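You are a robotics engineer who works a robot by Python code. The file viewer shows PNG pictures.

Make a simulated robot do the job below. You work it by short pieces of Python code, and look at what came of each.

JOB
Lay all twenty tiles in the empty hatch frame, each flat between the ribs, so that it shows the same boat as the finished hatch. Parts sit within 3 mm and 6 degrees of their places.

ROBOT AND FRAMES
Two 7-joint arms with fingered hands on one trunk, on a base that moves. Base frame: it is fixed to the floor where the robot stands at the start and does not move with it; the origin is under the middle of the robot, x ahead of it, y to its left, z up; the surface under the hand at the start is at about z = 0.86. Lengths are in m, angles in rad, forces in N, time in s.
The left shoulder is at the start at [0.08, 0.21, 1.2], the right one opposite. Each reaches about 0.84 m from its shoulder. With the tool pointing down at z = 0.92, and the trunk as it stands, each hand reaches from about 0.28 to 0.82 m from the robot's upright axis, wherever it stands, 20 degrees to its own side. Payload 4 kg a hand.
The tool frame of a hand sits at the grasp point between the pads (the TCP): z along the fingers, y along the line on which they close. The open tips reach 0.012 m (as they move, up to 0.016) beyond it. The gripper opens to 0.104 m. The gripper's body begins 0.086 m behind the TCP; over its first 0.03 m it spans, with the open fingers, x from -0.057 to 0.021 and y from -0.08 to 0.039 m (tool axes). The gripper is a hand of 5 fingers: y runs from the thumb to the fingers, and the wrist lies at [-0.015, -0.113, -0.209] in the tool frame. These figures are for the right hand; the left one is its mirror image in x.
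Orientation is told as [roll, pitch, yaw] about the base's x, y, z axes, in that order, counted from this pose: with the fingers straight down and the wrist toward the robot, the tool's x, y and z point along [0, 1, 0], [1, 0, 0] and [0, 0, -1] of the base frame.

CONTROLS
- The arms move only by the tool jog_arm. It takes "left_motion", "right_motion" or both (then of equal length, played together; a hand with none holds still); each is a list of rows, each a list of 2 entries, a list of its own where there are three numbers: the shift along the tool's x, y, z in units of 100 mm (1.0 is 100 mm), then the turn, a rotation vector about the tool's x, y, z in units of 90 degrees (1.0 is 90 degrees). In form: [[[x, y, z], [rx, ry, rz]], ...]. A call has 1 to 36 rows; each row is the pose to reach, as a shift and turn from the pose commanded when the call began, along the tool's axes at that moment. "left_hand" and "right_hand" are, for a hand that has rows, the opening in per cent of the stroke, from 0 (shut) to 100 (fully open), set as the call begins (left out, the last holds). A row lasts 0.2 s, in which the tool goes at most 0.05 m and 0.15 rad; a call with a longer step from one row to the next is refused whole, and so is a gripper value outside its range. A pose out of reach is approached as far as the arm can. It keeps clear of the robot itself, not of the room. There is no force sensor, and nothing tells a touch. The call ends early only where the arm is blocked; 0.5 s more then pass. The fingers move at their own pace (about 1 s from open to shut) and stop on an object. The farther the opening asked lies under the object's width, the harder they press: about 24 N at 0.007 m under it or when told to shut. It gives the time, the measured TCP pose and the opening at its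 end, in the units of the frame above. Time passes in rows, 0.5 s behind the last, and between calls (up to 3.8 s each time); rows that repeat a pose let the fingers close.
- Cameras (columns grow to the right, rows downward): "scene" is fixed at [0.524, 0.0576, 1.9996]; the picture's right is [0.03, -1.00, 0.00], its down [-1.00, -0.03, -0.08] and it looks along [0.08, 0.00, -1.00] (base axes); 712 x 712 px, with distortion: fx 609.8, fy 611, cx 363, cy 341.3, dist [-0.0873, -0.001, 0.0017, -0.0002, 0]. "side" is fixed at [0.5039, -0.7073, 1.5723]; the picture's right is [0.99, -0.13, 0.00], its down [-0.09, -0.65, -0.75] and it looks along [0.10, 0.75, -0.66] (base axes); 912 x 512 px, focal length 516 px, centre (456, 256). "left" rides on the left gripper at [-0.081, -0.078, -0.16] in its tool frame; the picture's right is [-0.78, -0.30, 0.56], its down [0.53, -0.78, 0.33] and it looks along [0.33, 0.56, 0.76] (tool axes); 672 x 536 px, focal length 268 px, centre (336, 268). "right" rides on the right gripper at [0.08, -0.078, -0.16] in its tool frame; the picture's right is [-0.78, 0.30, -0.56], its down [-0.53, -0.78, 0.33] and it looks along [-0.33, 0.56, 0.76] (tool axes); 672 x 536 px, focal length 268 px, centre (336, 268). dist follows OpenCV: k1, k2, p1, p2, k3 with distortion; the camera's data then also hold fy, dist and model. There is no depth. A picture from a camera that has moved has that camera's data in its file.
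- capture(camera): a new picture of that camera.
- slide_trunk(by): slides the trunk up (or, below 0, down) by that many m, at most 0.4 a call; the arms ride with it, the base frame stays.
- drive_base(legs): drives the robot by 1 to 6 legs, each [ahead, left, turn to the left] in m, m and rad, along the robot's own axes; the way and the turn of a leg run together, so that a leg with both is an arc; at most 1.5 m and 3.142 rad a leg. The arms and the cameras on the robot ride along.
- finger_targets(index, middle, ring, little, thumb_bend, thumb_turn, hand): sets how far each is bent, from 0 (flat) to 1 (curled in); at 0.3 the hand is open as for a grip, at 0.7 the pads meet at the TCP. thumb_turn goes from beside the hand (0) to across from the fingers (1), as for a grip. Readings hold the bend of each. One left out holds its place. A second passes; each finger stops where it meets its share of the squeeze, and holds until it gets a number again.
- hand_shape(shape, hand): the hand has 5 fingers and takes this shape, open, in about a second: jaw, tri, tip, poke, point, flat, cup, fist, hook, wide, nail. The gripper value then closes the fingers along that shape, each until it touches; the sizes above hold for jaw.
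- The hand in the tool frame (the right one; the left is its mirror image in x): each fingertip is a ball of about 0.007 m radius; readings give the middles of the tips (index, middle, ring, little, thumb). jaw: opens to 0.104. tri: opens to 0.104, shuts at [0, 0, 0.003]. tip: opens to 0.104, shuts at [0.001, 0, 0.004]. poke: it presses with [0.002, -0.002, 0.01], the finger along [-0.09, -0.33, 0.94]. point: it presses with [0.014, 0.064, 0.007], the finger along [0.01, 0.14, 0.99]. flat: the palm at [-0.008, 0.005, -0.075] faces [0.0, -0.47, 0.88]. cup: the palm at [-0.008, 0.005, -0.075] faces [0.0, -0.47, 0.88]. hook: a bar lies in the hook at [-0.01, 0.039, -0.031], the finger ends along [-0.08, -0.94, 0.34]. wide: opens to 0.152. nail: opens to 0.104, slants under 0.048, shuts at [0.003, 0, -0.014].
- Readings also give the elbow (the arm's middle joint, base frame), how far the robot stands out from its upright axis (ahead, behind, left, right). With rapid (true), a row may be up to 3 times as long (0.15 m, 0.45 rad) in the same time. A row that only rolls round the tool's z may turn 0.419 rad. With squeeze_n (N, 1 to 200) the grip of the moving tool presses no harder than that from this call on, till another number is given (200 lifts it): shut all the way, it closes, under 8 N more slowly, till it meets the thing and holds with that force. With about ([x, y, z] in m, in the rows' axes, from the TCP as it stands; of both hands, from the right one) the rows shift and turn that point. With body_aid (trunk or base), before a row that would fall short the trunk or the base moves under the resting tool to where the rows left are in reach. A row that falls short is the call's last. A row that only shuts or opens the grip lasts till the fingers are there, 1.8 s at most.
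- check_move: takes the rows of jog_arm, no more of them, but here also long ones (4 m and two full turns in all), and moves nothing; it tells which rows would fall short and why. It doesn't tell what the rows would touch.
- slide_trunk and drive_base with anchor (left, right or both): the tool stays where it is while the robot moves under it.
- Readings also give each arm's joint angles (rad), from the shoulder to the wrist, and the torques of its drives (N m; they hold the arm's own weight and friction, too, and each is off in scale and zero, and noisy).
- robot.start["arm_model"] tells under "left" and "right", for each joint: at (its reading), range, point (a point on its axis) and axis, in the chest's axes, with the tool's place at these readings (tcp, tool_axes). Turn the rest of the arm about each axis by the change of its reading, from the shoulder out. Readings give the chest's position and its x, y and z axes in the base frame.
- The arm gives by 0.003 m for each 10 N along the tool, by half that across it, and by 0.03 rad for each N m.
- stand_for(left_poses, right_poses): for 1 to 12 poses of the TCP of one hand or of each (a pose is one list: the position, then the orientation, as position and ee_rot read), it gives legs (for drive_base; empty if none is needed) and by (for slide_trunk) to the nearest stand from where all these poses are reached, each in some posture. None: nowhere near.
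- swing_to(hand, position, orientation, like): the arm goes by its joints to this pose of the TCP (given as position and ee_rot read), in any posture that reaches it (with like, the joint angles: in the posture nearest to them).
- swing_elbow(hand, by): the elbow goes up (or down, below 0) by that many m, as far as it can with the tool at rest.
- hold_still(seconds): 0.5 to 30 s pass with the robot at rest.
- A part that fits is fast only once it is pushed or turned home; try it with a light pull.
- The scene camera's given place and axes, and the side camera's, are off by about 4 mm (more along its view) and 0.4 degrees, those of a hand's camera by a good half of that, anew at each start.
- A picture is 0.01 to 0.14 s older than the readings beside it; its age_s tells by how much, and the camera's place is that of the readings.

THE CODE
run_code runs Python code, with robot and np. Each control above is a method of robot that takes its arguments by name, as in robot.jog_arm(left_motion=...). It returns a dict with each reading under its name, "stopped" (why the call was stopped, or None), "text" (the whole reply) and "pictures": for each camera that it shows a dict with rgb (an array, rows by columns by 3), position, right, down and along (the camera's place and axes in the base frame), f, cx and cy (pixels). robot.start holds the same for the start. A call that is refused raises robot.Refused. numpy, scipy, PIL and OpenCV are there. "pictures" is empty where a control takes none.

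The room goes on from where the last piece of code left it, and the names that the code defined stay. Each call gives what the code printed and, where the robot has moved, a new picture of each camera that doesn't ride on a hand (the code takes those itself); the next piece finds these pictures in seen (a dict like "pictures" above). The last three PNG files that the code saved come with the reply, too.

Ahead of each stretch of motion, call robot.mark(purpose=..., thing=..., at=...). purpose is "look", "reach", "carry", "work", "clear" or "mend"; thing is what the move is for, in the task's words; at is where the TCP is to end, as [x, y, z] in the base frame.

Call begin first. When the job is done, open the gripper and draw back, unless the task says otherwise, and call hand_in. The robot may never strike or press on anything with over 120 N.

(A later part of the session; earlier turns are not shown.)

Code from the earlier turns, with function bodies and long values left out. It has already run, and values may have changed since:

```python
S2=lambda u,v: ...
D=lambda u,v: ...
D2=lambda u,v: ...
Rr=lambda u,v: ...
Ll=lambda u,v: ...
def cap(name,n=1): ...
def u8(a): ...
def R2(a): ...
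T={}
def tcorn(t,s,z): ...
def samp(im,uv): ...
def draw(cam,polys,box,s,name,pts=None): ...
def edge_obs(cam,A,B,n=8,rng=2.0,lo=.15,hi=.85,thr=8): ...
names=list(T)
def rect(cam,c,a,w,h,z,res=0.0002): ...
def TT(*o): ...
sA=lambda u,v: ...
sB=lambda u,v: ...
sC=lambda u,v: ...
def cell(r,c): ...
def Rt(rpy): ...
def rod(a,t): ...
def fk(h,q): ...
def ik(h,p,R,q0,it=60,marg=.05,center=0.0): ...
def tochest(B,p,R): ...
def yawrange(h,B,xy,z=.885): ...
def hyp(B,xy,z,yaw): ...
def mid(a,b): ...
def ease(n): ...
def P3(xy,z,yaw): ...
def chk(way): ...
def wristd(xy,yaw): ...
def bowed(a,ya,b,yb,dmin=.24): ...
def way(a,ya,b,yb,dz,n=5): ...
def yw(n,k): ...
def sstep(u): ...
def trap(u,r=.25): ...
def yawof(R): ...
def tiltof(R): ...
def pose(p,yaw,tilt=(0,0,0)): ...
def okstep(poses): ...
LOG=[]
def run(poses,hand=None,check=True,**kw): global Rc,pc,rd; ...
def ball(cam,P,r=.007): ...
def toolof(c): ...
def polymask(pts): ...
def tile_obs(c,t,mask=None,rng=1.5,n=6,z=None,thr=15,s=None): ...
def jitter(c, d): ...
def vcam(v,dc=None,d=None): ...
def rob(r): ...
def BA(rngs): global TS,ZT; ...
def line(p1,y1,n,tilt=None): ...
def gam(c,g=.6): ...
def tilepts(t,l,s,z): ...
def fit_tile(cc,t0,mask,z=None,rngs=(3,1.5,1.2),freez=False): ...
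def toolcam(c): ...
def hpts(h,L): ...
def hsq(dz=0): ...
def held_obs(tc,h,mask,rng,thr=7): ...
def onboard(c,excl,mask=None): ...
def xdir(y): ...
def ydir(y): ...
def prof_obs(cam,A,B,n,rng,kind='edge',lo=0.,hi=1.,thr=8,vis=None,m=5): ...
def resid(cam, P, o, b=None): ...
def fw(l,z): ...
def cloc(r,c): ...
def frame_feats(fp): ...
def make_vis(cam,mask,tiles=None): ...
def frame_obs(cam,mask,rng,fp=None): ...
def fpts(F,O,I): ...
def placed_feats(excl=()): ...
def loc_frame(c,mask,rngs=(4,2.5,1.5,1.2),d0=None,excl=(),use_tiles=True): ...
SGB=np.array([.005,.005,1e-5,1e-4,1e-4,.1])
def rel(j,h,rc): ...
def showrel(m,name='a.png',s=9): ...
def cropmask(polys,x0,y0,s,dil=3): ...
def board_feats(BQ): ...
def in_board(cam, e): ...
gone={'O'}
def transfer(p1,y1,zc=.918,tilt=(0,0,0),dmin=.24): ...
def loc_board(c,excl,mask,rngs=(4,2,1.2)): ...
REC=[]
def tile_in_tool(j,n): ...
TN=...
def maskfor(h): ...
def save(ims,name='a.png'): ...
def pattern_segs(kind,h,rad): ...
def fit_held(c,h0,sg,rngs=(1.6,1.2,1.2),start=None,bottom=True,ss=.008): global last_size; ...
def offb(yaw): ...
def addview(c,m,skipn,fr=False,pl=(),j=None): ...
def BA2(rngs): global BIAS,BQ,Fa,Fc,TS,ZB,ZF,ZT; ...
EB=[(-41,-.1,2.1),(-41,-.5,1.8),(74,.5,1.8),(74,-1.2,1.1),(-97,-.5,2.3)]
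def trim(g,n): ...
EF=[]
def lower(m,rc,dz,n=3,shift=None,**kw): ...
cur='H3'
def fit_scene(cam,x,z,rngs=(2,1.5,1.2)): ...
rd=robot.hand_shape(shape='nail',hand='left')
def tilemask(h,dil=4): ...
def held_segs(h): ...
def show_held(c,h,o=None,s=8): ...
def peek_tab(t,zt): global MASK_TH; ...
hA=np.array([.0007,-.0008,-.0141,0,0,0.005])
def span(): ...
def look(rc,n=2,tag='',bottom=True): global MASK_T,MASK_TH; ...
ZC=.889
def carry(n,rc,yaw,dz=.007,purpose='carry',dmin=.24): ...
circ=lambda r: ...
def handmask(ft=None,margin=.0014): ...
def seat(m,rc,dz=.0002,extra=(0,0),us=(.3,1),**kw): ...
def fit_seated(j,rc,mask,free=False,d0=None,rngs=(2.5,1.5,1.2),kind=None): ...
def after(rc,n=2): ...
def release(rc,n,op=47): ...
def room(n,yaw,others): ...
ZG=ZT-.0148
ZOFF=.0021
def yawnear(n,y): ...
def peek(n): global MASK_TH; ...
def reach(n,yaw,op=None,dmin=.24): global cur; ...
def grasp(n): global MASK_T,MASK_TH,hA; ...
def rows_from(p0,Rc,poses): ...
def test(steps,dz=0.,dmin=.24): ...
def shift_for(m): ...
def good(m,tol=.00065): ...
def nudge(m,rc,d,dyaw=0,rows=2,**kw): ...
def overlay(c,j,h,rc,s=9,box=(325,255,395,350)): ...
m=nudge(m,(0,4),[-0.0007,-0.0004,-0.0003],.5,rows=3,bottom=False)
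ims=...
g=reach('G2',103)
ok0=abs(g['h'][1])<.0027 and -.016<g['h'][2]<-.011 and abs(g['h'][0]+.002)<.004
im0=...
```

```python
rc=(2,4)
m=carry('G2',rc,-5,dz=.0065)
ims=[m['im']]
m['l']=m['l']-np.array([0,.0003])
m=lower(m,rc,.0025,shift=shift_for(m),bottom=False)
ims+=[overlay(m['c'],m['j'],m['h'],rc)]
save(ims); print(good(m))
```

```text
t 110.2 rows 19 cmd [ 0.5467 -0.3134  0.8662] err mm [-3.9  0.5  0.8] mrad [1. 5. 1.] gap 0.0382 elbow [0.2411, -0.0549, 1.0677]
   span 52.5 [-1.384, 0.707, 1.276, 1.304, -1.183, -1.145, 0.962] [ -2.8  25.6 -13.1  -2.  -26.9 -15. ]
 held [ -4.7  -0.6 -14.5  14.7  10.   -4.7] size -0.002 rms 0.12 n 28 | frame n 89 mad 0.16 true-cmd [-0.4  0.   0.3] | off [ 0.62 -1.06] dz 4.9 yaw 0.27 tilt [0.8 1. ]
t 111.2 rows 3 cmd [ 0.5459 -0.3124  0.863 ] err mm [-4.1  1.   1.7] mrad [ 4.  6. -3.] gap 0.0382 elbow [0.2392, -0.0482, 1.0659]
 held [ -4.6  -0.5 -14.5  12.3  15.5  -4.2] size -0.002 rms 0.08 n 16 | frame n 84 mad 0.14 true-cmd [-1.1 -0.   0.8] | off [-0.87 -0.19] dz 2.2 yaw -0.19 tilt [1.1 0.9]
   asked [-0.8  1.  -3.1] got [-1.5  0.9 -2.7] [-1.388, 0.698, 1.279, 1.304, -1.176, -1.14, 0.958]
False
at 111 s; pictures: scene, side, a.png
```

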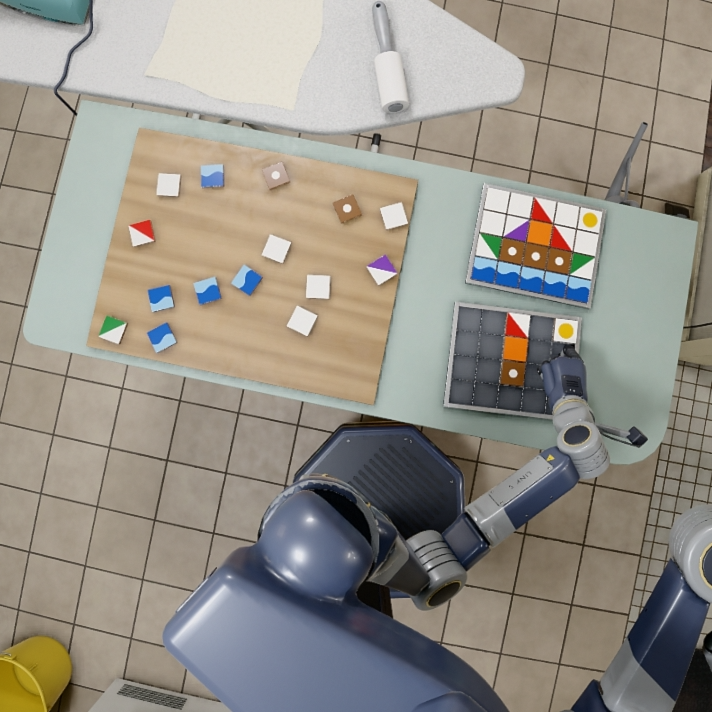

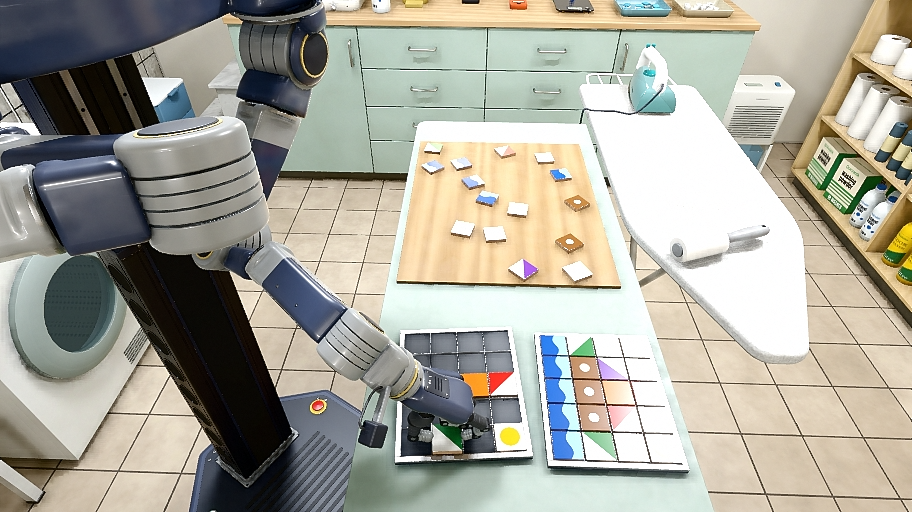

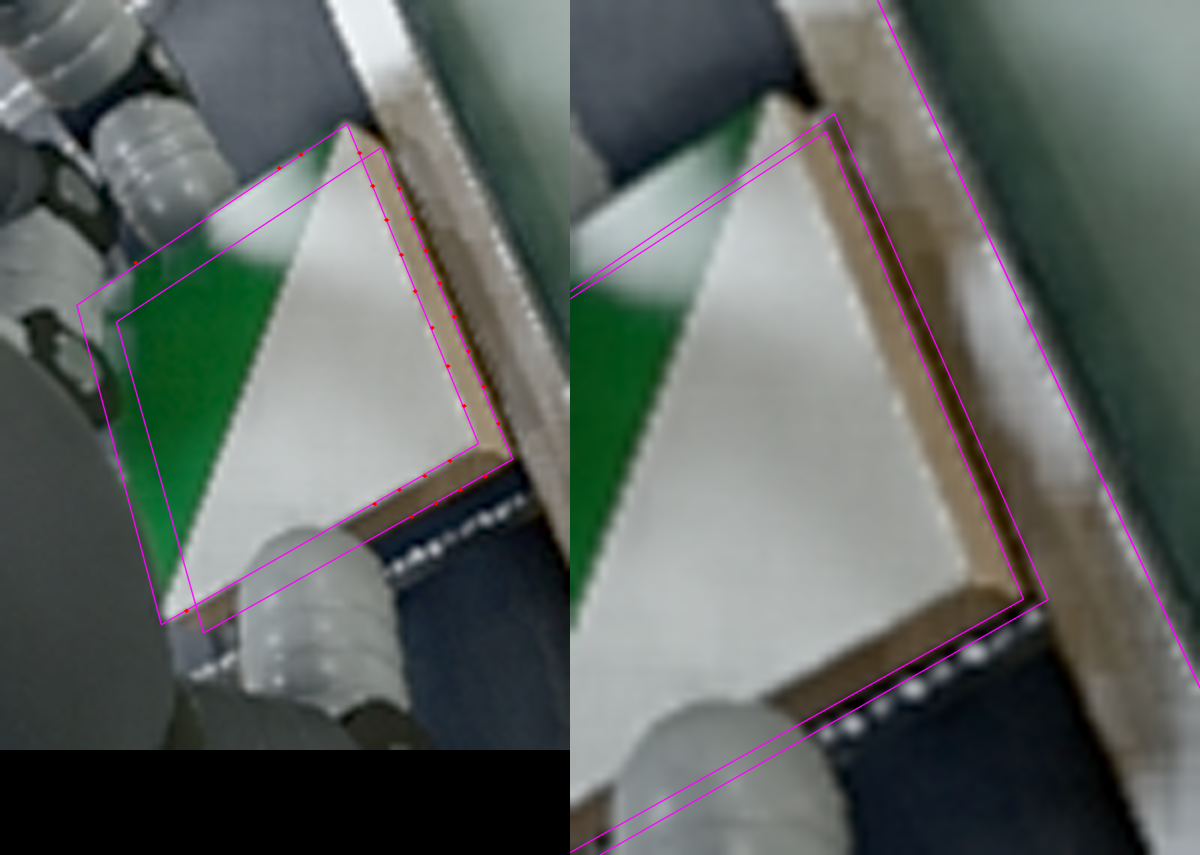

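```python
def trim(m,rc,bias=(0,0),dz=None,gain=1.,rows=3):
    d=-(m['l']-np.array(bias))*gain
    return nudge(m,rc,[d[0],d[1],0 if dz is None else dz-m['dz']],-m['dy']*.8,rows=rows,bottom=False)
def good2(m,bias=(0,0),tol=.0007):
    return np.abs(m['l']-np.array(bias)).max()+abs(np.radians(m['dy']))*.021*.7<tol+.0001
bias=(0,.0003)
m=trim(m,rc,bias)
ims=[overlay(m['c'],m['j'],m['h'],rc)]
if good2(m,bias):
    a=release(rc,'G2'); ims+=[a['im']]
save(ims)
```

```text
t 111.8 rows 3 cmd [ 0.5468 -0.312   0.863 ] err mm [-4.9  0.7  1.8] mrad [ 4.  6. -6.] gap 0.0382 elbow [0.2392, -0.0482, 1.0659]
 held [ -4.6  -0.5 -14.6  11.6  15.4  -4.1] size -0.002 rms 0.09 n 16 | frame n 84 mad 0.13 true-cmd [-1.7 -0.4  0.7] | off [-0.61 -0.09] dz 2.2 yaw -0.20 tilt [1.1 0.9]
   asked [0.8741 0.486  0.    ] got [ 0.3  0.1 -0. ]
t 113.1 rows 1 cmd [ 0.5468 -0.312   0.863 ] err mm [-4.9  0.6  1.9] mrad [ 4.  6. -6.] gap 0.0488 elbow [0.2392, -0.0482, 1.0659]
   tips [ -1.8  32.4 -12.7  -1.1 -31.5 -13.1]
seated fit: off [-0.73 -0.47] yaw -0.03 size -0.005 rms 0.21 n 27 | free: off [-0.14  0.07] dz -1.10 tilt [ 0.4 -0.2] rms 0.20 | frame 83 0.14 [-1.7 -0.4  0.9]
at 113 s; pictures: scene, side, a.png
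```

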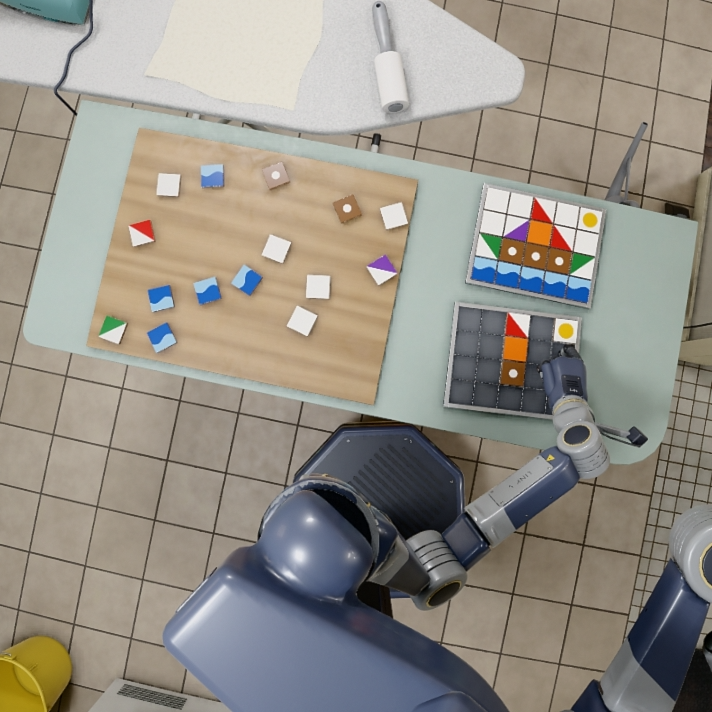

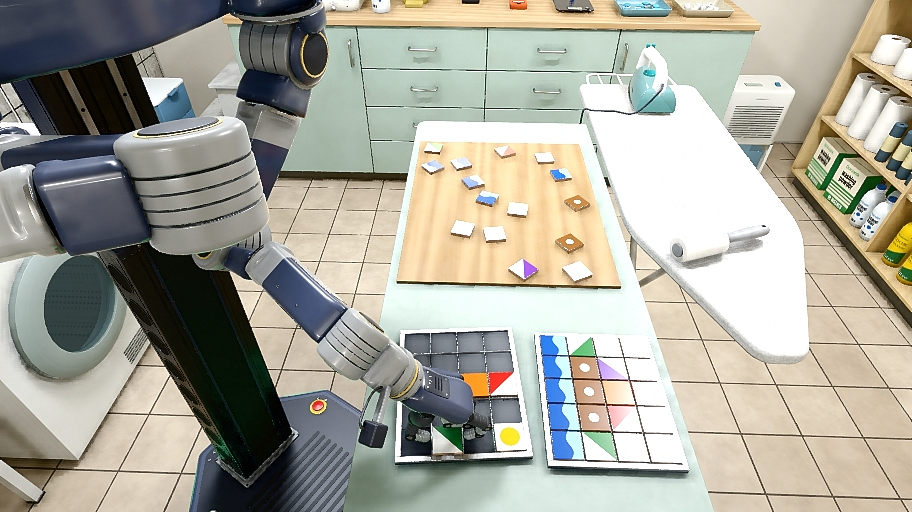

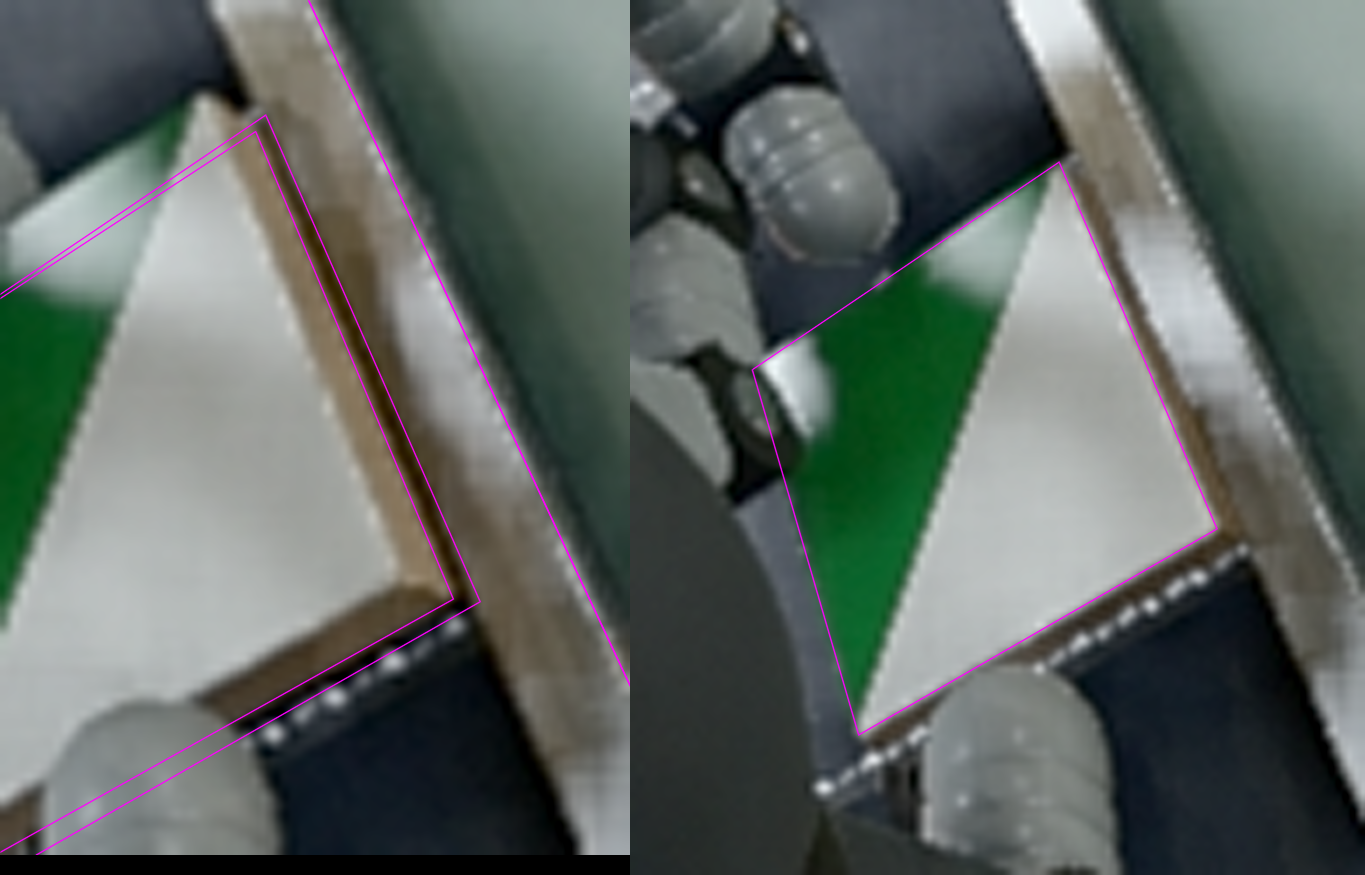

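```python
def pick(n,yaw,**kw):
    global g,im0
    g=reach(n,yaw,**kw)
    ok0=abs(g['h'][1])<.0027 and -.016<g['h'][2]<-.011 and abs(g['h'][0]+.002)<.004
    if not ok0: print('NOT OK at reach'); save([gam(g['c'],.7).rgb if hasattr(gam(g['c'],.7),'rgb') else draw(gam(g['c'],.7),[],(290,245,395,370),6,None)]); return False
    im0,ok=grasp(n); save([im0]); print('grip ok',ok); return ok
pick('H2',24)
```

```text
==  H2 yaw 24.4 room (47, 'W2')
t 117.0 rows 17 cmd [0.8566 0.0951 0.858 ] err mm [0.8 2.1 3.7] mrad [-0. -4. -5.] gap 0.0485 elbow [0.4679, -0.0524, 1.0657]
    [-0.106, 0.696, 1.29, 1.299, -0.709, -0.888, 0.082] [ -1.3  32.3 -14.5  -1.1 -31.5 -13.1]
at H2 tile in tool [ -0.9  -3.8 -14.    4.1   0.2  -5.7] true-cmd [1.7 2.9 3. ] n 42 0.80 d [-0.4  1.3 -0.9  3.   2.1  0.7]
NOT OK at reach
Traceback (most recent call last):
  File "code79", line 7, in <module>
    pick('H2',24)
    ~~~~^^^^^^^^^
  File "code79", line 5, in pick
    if not ok0: print('NOT OK at reach'); save([gam(g['c'],.7).rgb if hasattr(gam(g['c'],.7),'rgb') else draw(gam(g['c'],.7),[],(290,245,395,370),6,None)]); return False
                                          ~~~~^^^^^^^^^^^^^^^^^^^^^^^^^^^^^^^^^^^^^^^^^^^^^^^^^^^^^^^^^^^^^^^^^^^^^^^^^^^^^^^^^^^^^^^^^^^^^^^^^^^^^^^^^^^^^
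  File "code34", line 10, in save
    H=max(i.shape[0] for i in ims); Image.fromarray(np.hstack([np.pad(i,((0,H-i.shape[0]),(0,0),(0,0))) for i in ims])).save(name)
                                    ~~~~~~~~~~~~~~~^^^^^^^^^^^^^^^^^^^^^^^^^^^^^^^^^^^^^^^^^^^^^^^^^^^^^^^^^^^^^^^^^^^^
TypeError: Cannot handle this data type: (1, 1, 3), <f8
at 117 s; pictures: scene, side
```

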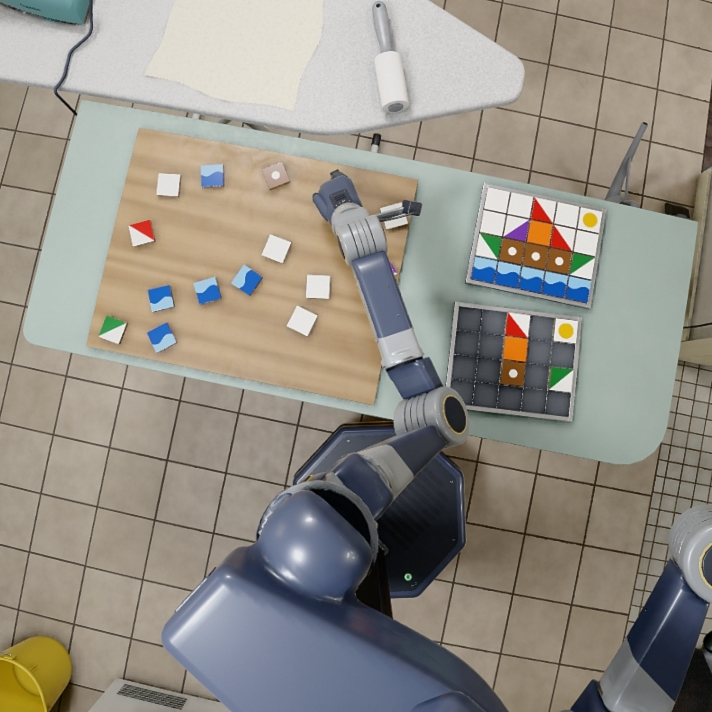

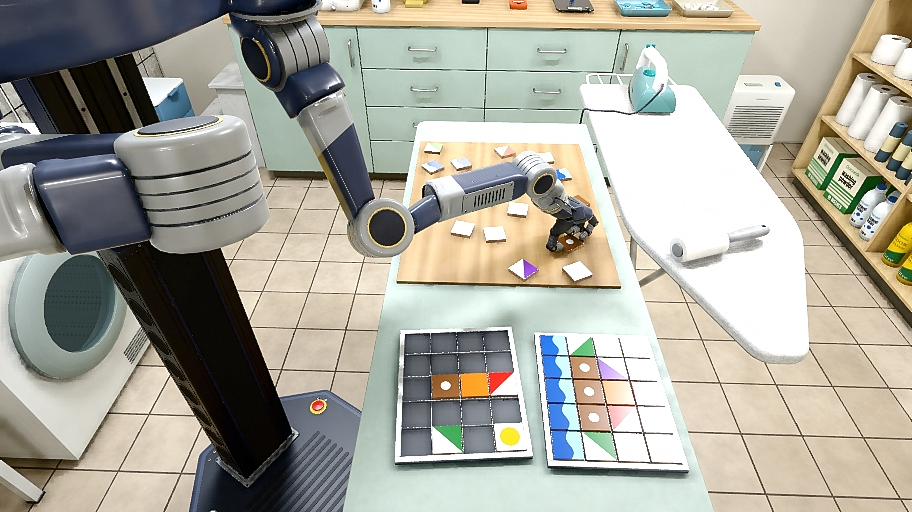

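```python
def pick(n,yaw,**kw):
    global g,im0
    g=reach(n,yaw,**kw)
    ok0=abs(g['h'][1])<.0032 and -.016<g['h'][2]<-.011 and abs(g['h'][0]+.002)<.004
    if not ok0: print('NOT OK at reach'); save([show_held(g['c'],g['h'],np.zeros((0,2)),6)]); return False
    im0,ok=grasp(n); save([im0]); print('grip ok',ok); return ok
print(np.round(EB,1))
h1,o,r=fit_held(g['c'],g['h'],SGB,rngs=(2.5,1.5,1.2),bottom=False); print((h1*1000).round(1),r.std(),len(o))
save([show_held(g['c'],g['h'],o,6),show_held(g['c'],h1,o,6)])
```

```text
[[-41.   -0.1   2.1]
 [-41.   -0.5   1.8]
 [ 74.    0.5   1.8]
 [ 74.   -1.2   1.1]
 [-97.   -0.5   2.3]
 [ 17.9  -0.5   2.6]
 [103.3  -2.5   1.6]
 [ 24.4   1.7   2.9]]
[ -0.6  -3.3 -14.    4.1   0.2 -12.7] 0.29646836224139017 25
at 117 s; pictures: a.png
```

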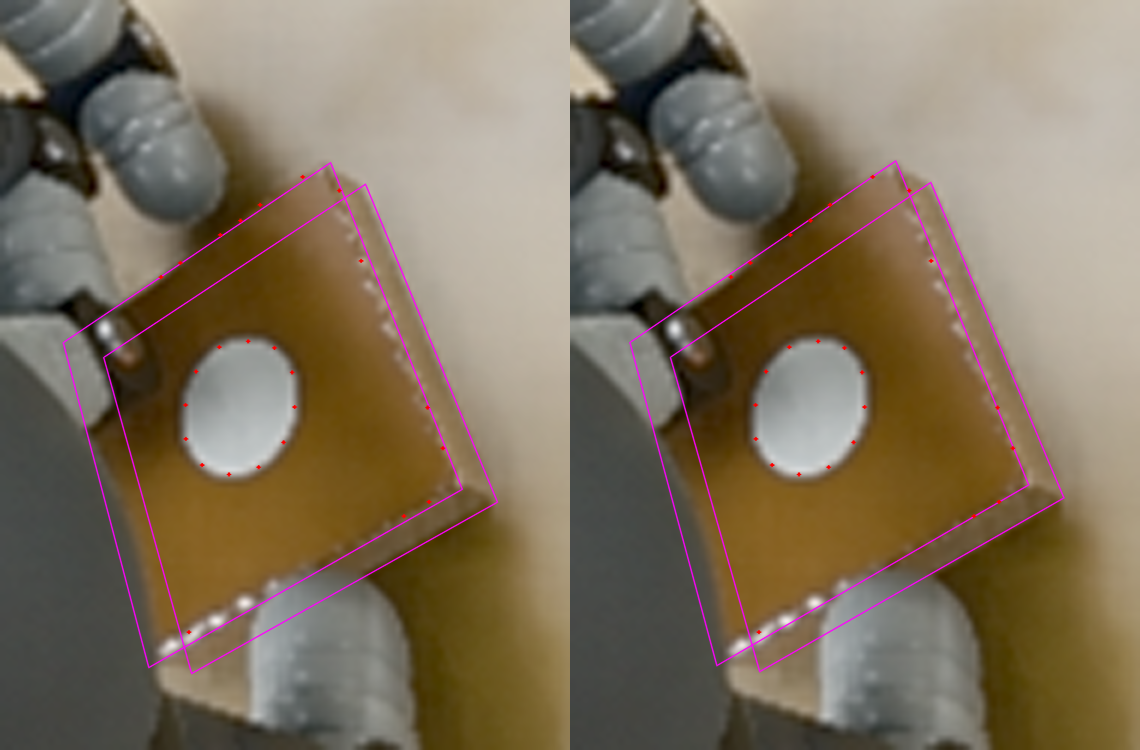

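```python
im0,ok=grasp('H2'); print(ok); save([im0])
for k,i,c,j in REC:
    if k=='reach': print(LOG[i][0].round(3), round(yawof(LOG[i][1])), ((toolof(j)[0]-LOG[i][0])*1000).round(1))
print({n:np.round(T[n],3).tolist() for n in names if n not in gone})
```

```text
t 117.9 rows 2 cmd [0.8566 0.0951 0.858 ] err mm [0.3 2.1 2.9] mrad [-0. -4. -5.] gap 0.0408 elbow [0.4663, -0.0521, 1.0644]
gripped: before [ -0.2  -4.3 -14.8   5.1  -0.1  -5.5] now [ -0.2  -0.9 -14.8   5.1  -0.1 -27.5] size 0.000 rms 0.29 n 18 true-cmd [2.5 2.5 2.1] tips [ -0.7  26.7 -13.5  -1.4 -28.  -15. ] span 54.7
True
[0.788 0.363 0.876] 74 [2.6 0.1 3. ]
[0.794 0.117 0.877] -97 [1.6 3.4 1.8]
[0.63  0.078 0.858] 18 [-0.5  2.6  3.9]
[0.545 0.094 0.858] 103 [-2.5  1.6  3.6]
[0.857 0.095 0.858] 24 [1.7 2.9 3. ]
{'W1': [0.893, 0.442, -0.032], 'B1': [0.913, 0.358, 0.086], 'H1': [0.916, 0.235, 0.407], 'W2': [0.844, 0.007, 0.315], 'R1': [0.797, 0.487, -2.867], 'W3': [0.773, 0.227, -0.344], 'P': [0.739, 0.026, 2.171], 'B2': [0.672, 0.442, -2.885], 'B3': [0.689, 0.354, 0.328], 'B4': [0.711, 0.28, 1.015], 'W4': [0.703, 0.145, -0.018], 'W5': [0.638, 0.172, -0.425], 'G1': [0.61, 0.531, -0.313], 'B5': [0.598, 0.436, -2.63]}
at 118 s; pictures: scene, side, a.png
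```

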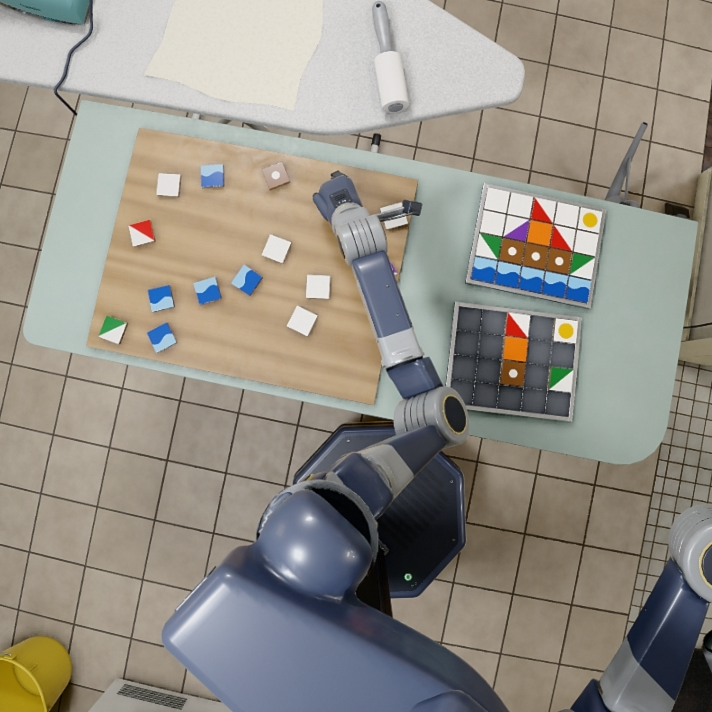

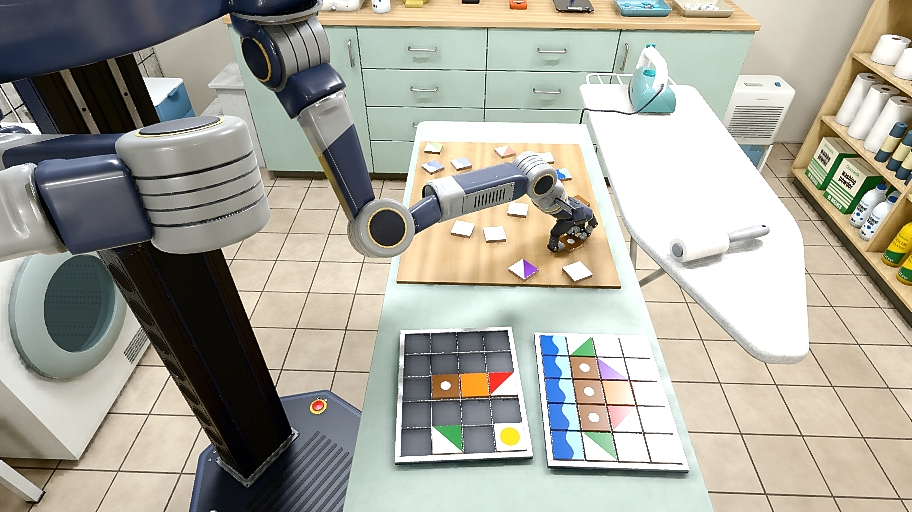

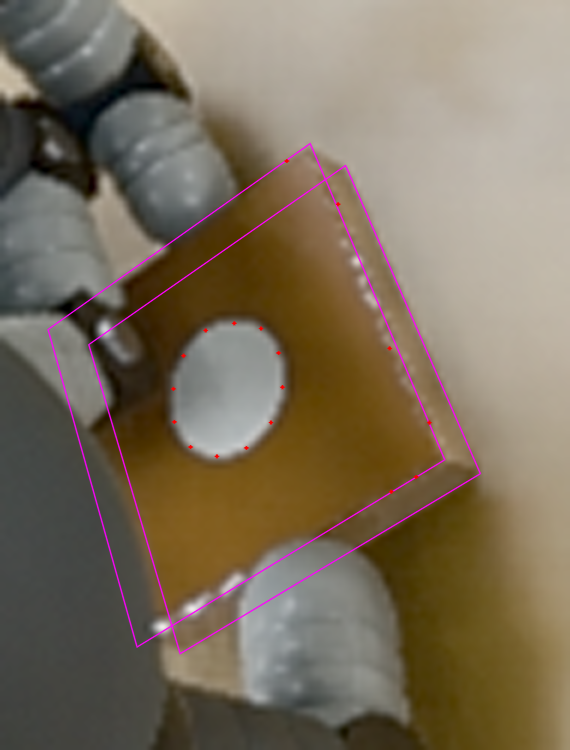

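```python
def offb2(xy,yaw):
    A=[];b=[]
    for k,i,c,j in REC:
        if k not in('reach',): continue
        p=LOG[i][0]; e=(toolof(j)[0]-p)[:2]*1000; M=R2(np.radians(yawof(LOG[i][1]))); u=(p[:2]-[.72,.2])/.15; w=1 if p[2]<.865 else .6
        A+=[w*np.array([1,0,*u,0,0,*M[0]]),w*np.array([0,1,0,0,*u,*M[1]])]; b+=[w*e[0],w*e[1]]
    for q in range(2,8): r=np.zeros(8); r[q]=.5 if q<6 else .9; A.append(r); b.append(0)
    s=np.linalg.lstsq(np.array(A),np.array(b),rcond=None)[0]; u=(np.array(xy)-[.72,.2])/.15
    return np.r_[(s[:2]+np.array([s[2:4]@u,s[4:6]@u])+R2(np.radians(yaw))@s[6:])/1000,ZOFF]
def reach(n,yaw,op=None,dmin=.24):
    global cur; cur=n; yaw=yawnear(n,yaw)
    tt=np.r_[T[n][:2]+xdir(yaw)*.0015+ydir(yaw)*.0004,ZG]
    print('== ',n,'yaw %.1f'%yaw,'room',room(n,yaw,set(names)-gone),'offb',(offb2(tt[:2],yaw)*1000).round(1))
    poses=transfer(tt-offb2(tt[:2],yaw),yaw,zc=ZC,dmin=dmin)
    robot.mark(purpose='reach',thing=TN[n[0]],at=tt.tolist())
    run(poses,hand=op); print('   ',rd['left_joint angles'],np.array(rd['left_fingertips'])[[0,4]].ravel()*1000)
    g=peek(n); REC.append(('reach',len(LOG)-1,g['c'],g['j'])); return g
for n in ['W2','H1','W1','G1']: print(n,(offb2(T[n][:2],0)*1000).round(1))
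hA[5]=-.012
rc=(2,3); bias=(0.0002,0.0002)
m=carry('H2',rc,-5,dz=.0068)
ims=[m['im']]
m['l']=m['l']-np.array(bias)
m=lower(m,rc,.0025,shift=shift_for(m)*[-1,1,1],bottom=False)
ims+=[overlay(m['c'],m['j'],m['h'],rc)]
save(ims); print(good2(m,bias))
```

```text
W2 [1.2 3.6 2.1]
H1 [3.3 2.2 2.1]
W1 [4.1 0.6 2.1]
G1 [ 1.2 -0.8  2.1]
t 121.5 rows 16 cmd [ 0.5505 -0.2717  0.8663] err mm [-3.1  1.   1.1] mrad [-3.  3. -2.] gap 0.0379 elbow [0.2295, -0.027, 1.0554]
   span 52.2 [-1.522, 0.642, 1.422, 1.478, -1.1, -1.124, 0.852] [ -2.   25.7 -13.3  -1.9 -26.5 -15.4]
 held [ -0.9  -0.6 -14.7  19.2  20.4 -26.2] size -0.002 rms 0.29 n 32 | frame n 123 mad 0.21 true-cmd [ 0.5 -0.2  0.4] | off [ 1.7  -1.42] dz 5.3 yaw 0.68 tilt [1.2 1. ]
t 122.2 rows 3 cmd [ 0.5495 -0.2705  0.8628] err mm [-1.5  0.1  2.9] mrad [-3.  4.  2.] gap 0.0379 elbow [0.2299, -0.0242, 1.0548]
 held [ -0.7  -0.5 -14.5  16.5  15.4 -48.5] size -0.011 rms 0.27 n 25 | frame n 121 mad 0.19 true-cmd [ 1.  -0.4  1.3] | off [ 1.18 -0.31] dz 2.5 yaw 1.46 tilt [0.9 0.9]
   asked [-1.   1.2 -3.5] got [-0.6  0.9 -2.6] [-1.527, 0.634, 1.428, 1.478, -1.089, -1.117, 0.846]
False
at 122 s; pictures: scene, side, a.png
```

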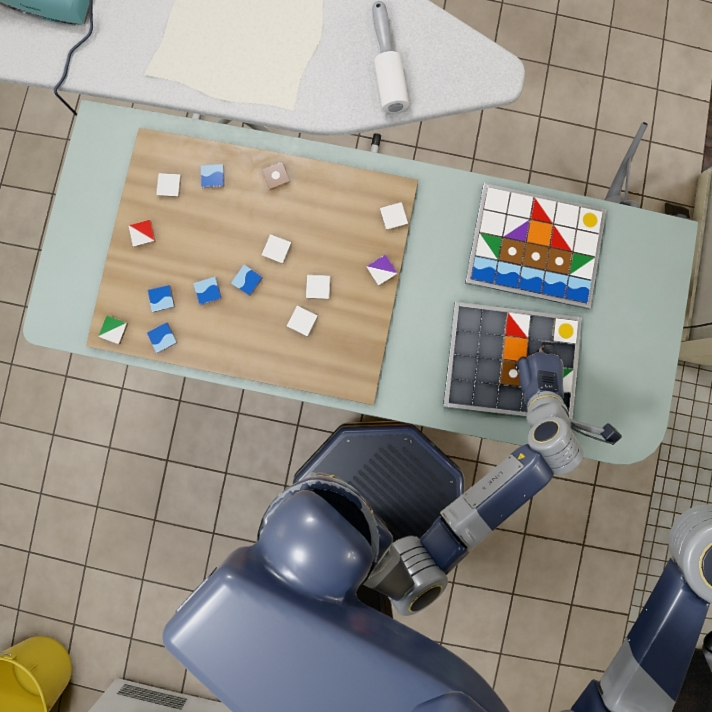

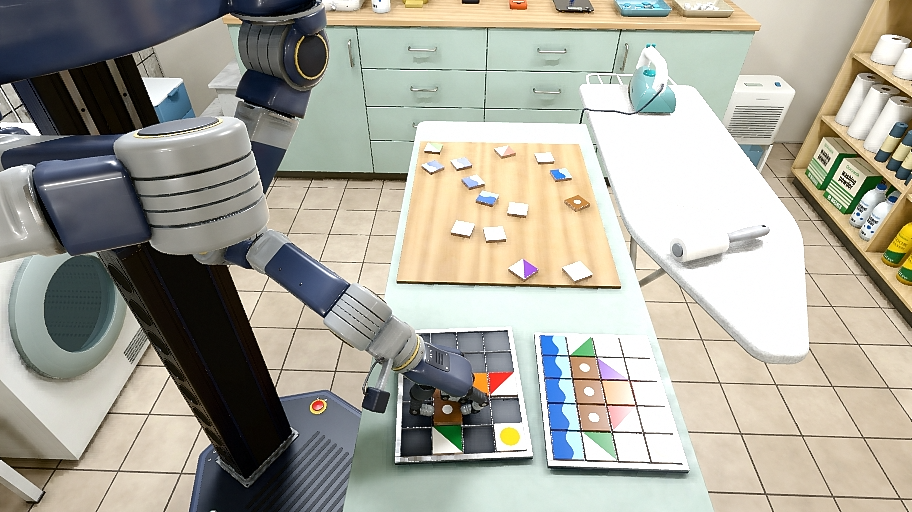

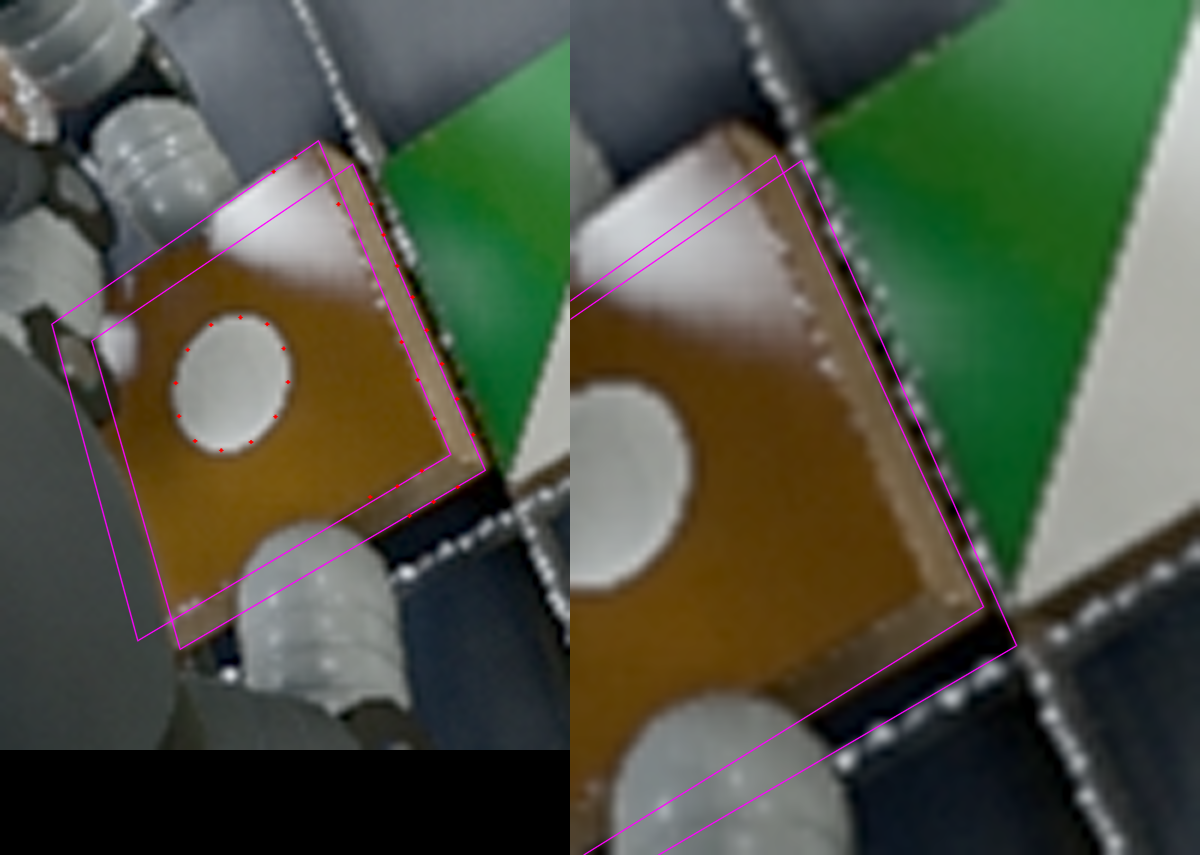

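```python
cA=REC[-2][2]; cB=REC[-1][2]
mb=look(rc,bottom=True,n=3)
save([draw(gam(cA,.6),[],(310,255,385,365),8,None),draw(gam(mb['c'],.6),[],(310,255,385,365),8,None)],'b.png')
save([mb['im'],overlay(mb['c'],mb['j'],mb['h'],rc)])
```

```text
 held [ -0.9  -0.6 -14.7  17.5  15.8 -29.1] size -0.002 rms 0.33 n 34 | frame n 121 mad 0.19 true-cmd [ 1.  -0.4  1.3] | off [ 1.06 -0.51] dz 2.7 yaw 0.35 tilt [0.9 1. ]
at 122 s; pictures: b.png, a.png
```

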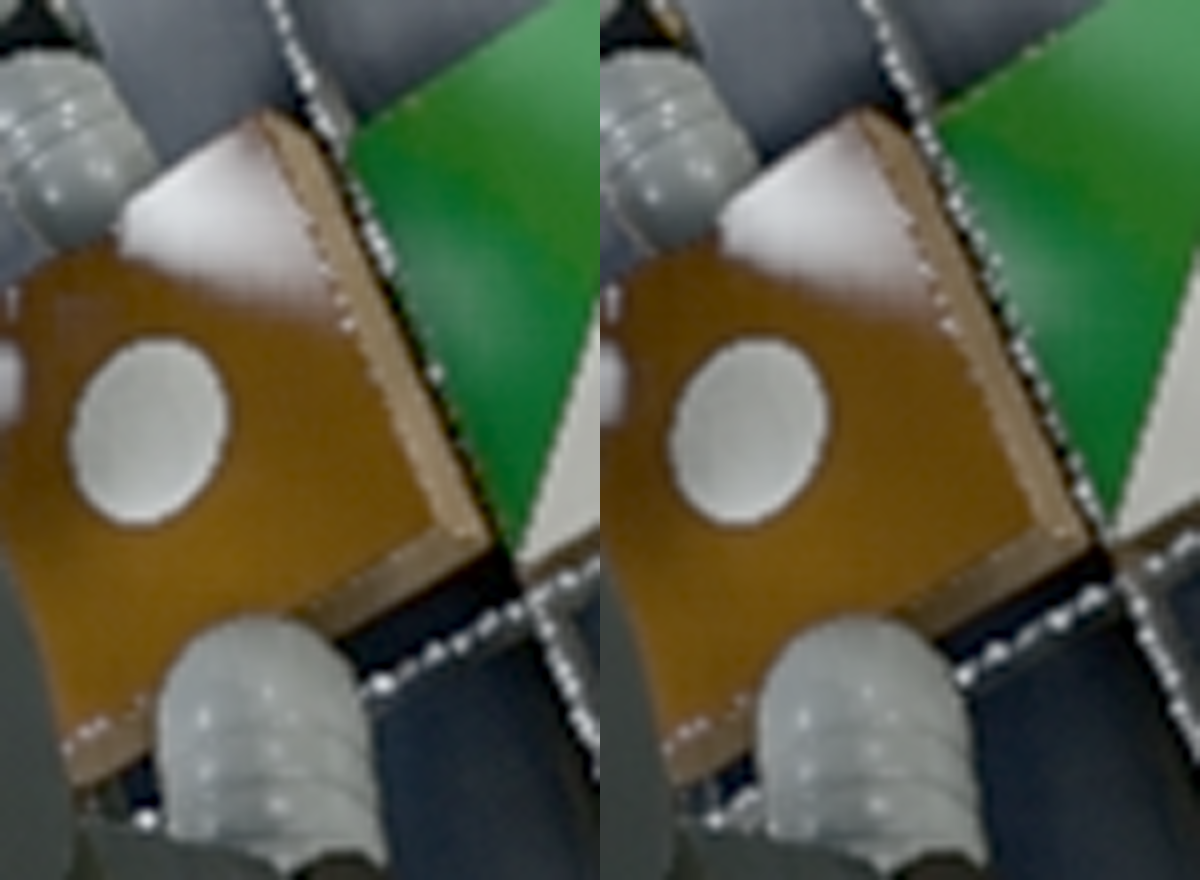

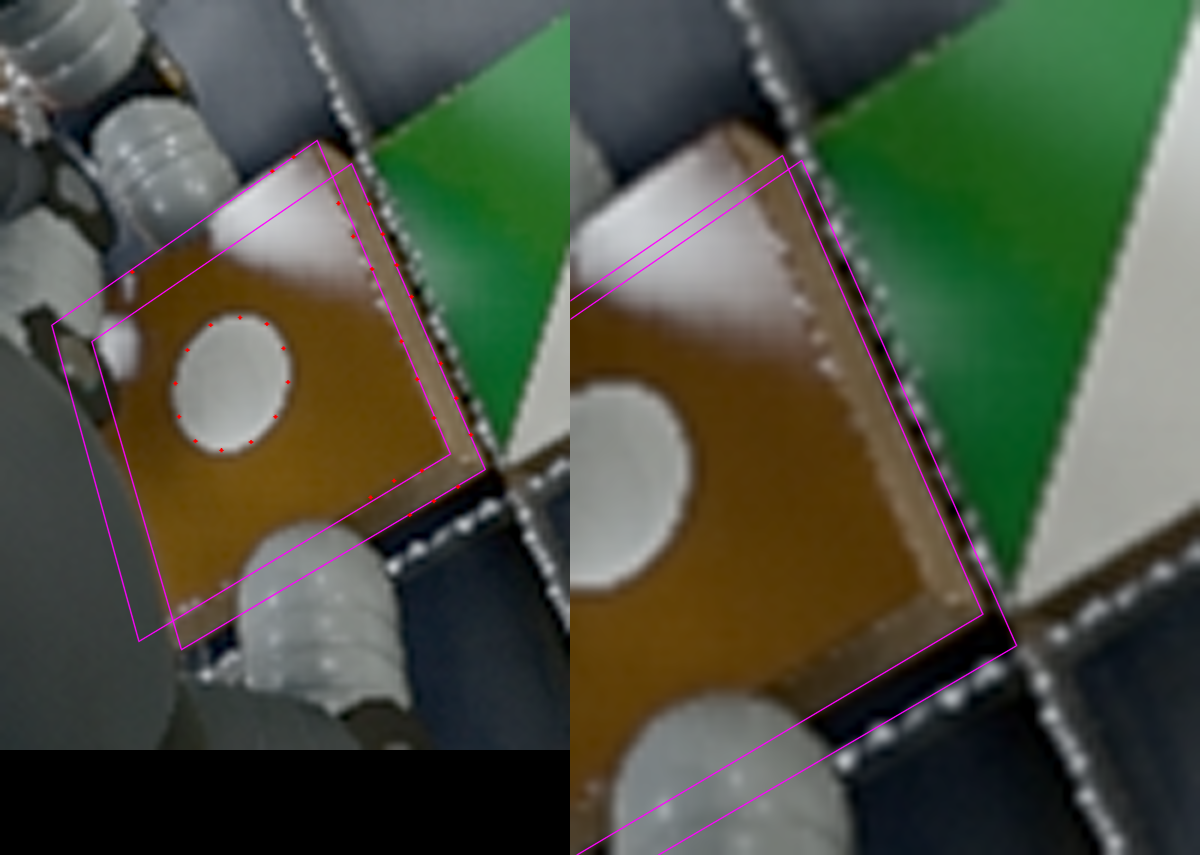

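```python
def trim(m,rc,bias=(0,0),dz=None,gain=1.,rows=3,bottom=False):
    d=-(m['l']-np.array(bias))*gain
    return nudge(m,rc,[d[0],d[1],0 if dz is None else dz-m['dz']],-m['dy']*.8,rows=rows,bottom=bottom)
m=trim(mb,rc,bias,bottom=True)
ims=[overlay(m['c'],m['j'],m['h'],rc)]
if good2(m,bias):
    a=release(rc,'H2'); ims+=[a['im']]
save(ims)
```

```text
t 122.9 rows 3 cmd [ 0.5487 -0.2697  0.8628] err mm [-2.2  1.2  1.9] mrad [-3.  4. -3.] gap 0.0379 elbow [0.2265, -0.0225, 1.0553]
 held [ -1.   -0.6 -14.7  20.   10.5 -25.4] size -0.000 rms 0.31 n 34 | frame n 120 mad 0.21 true-cmd [0.5 0.1 0.7] | off [-0.32  0.57] dz 2.2 yaw -0.36 tilt [0.7 1.2]
   asked [-0.8623  0.7064  0.    ] got [-1.3  1.3 -0.5]
t 124.2 rows 1 cmd [ 0.5487 -0.2697  0.8628] err mm [-2.1  1.   2. ] mrad [-3.  4. -3.] gap 0.0492 elbow [0.2277, -0.0211, 1.0549]
   tips [ -0.7  30.8 -13.9  -1.4 -32.3 -14.1]
seated fit: off [-0.27  0.49] yaw -0.64 size -0.005 rms 0.28 n 32 | free: off [0.37 1.05] dz -1.13 tilt [0.1 0.8] rms 0.19 | frame 118 0.19 [ 0.6 -0.   0.9]
at 124 s; pictures: scene, side, a.png
```

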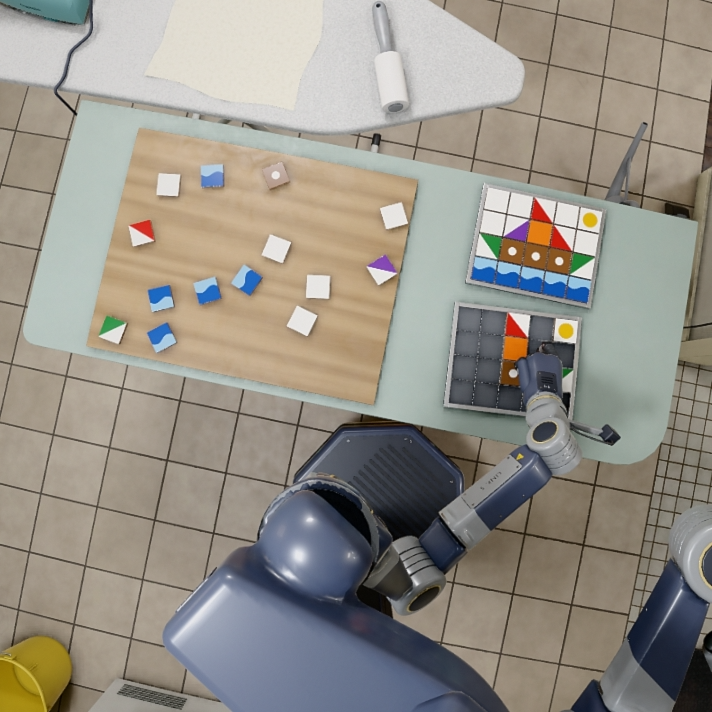

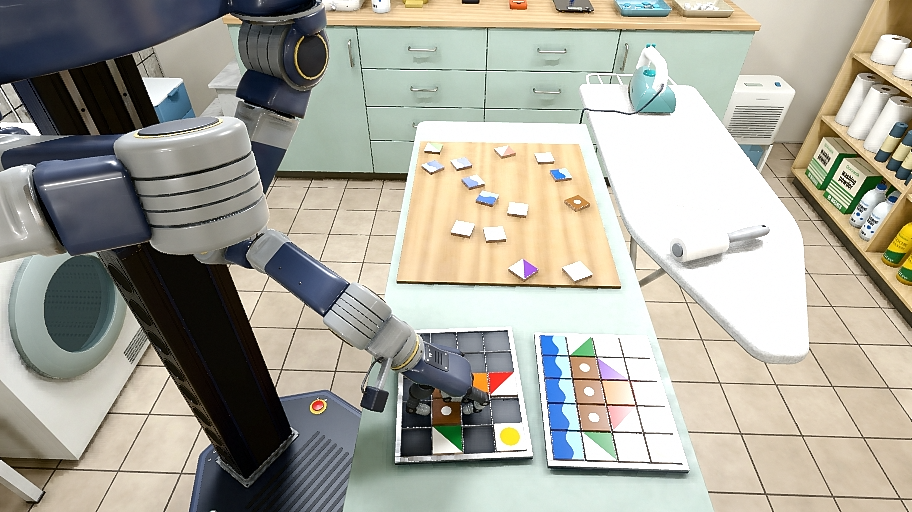

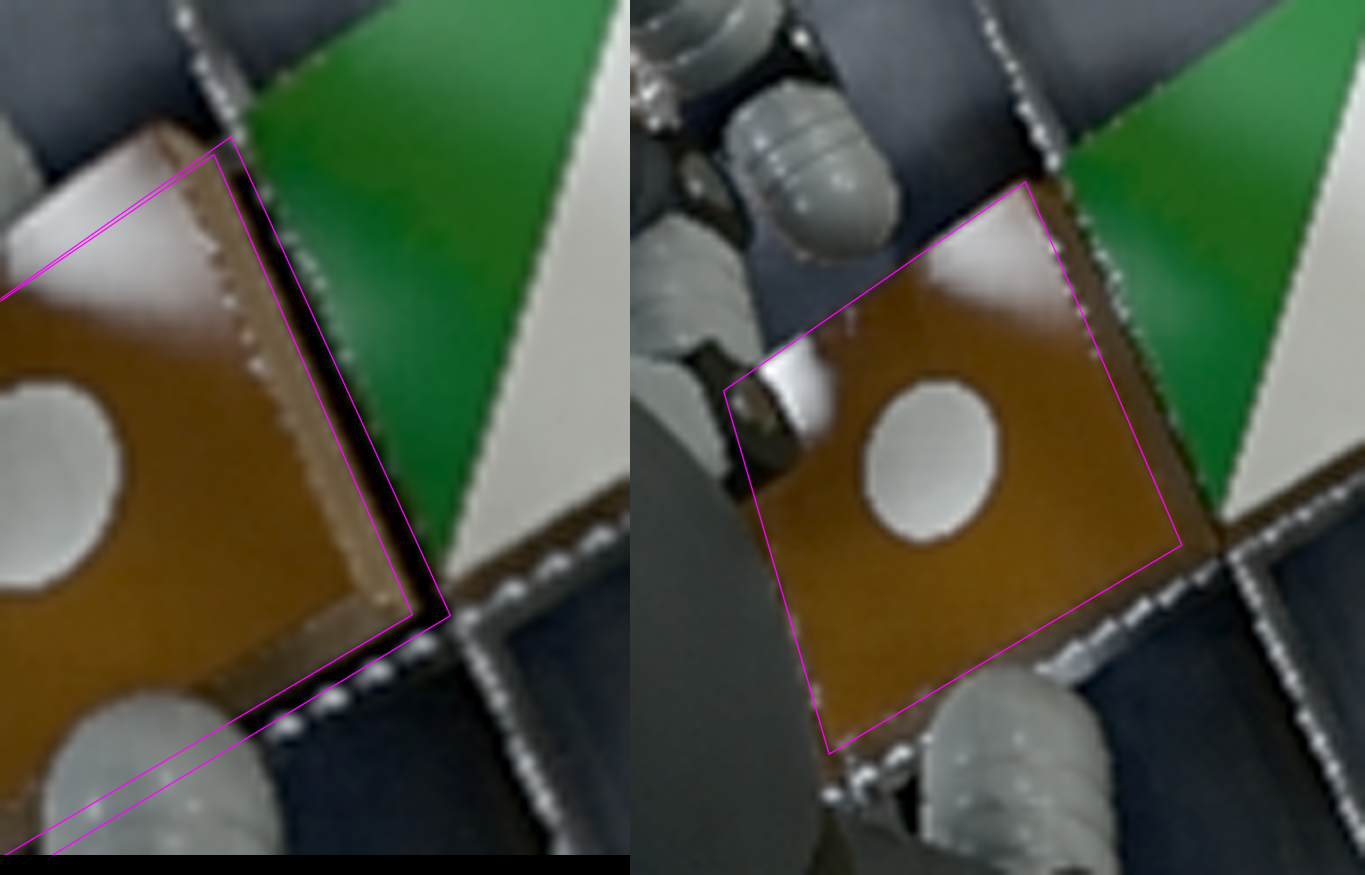

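```python
for rc_,y1,dl,e0,e1 in EF: print(rc_,round(y1),(dl*1000).round(1),(e0*1000).round(1),((e1-e0)*1000).round(1))
pick('W2',18)
```

```text
(2, 2) -95 [ 1.9 -2.  -5. ] [-1.8  2.6  1.4] [ 0.3 -0.9  0.4]
(2, 2) -93 [ 1.4 -0.1 -4.6] [-2.2  0.1  0.1] [ 0.6 -0.1  1.1]
(0, 4) -4 [-1.9  0.3 -4.9] [0.7 0.2 2. ] [-0.6 -0.2  0.2]
(2, 4) -5 [-0.8  1.  -3.1] [-0.4  0.   0.3] [-0.7 -0.1  0.5]
(2, 3) -6 [-1.   1.2 -3.5] [ 0.5 -0.2  0.4] [ 0.5 -0.3  0.9]
==  W2 yaw 18.0 room (36, 'P') offb [1.2 3.6 2.1]
t 127.7 rows 15 cmd [0.8424 0.0045 0.858 ] err mm [-2.3  1.7  2.8] mrad [ 2.  1. -5.] gap 0.0487 elbow [0.4311, -0.0733, 1.0674]
    [-0.321, 0.695, 1.302, 1.311, -0.782, -0.902, 0.194] [ -0.7  30.8 -13.9  -1.4 -32.3 -14.1]
at W2 tile in tool [ -1.5   0.7 -13.7  -1.3  -4.6  -5. ] true-cmd [0.1 3.3 3.2] n 26 0.77 d [ 0.8  1.1 -0.7  3.2  1.5 -0.1]
t 128.6 rows 2 cmd [0.8424 0.0045 0.858 ] err mm [-0.1  2.8  2.6] mrad [ 3. -1. -5.] gap 0.0409 elbow [0.4319, -0.0699, 1.0636]
gripped: before [ -0.2   0.4 -14.6   4.2  -2.7  -5. ] now [ -1.7  -0.8 -14.6   4.2  -2.7 -10.1] size -0.007 rms 0.11 n 17 true-cmd [0.9 2.2 2.3] tips [  0.   27.1 -15.4  -0.8 -27.7 -15.5] span 54.8
grip ok True
at 129 s; pictures: scene, side, a.png
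```

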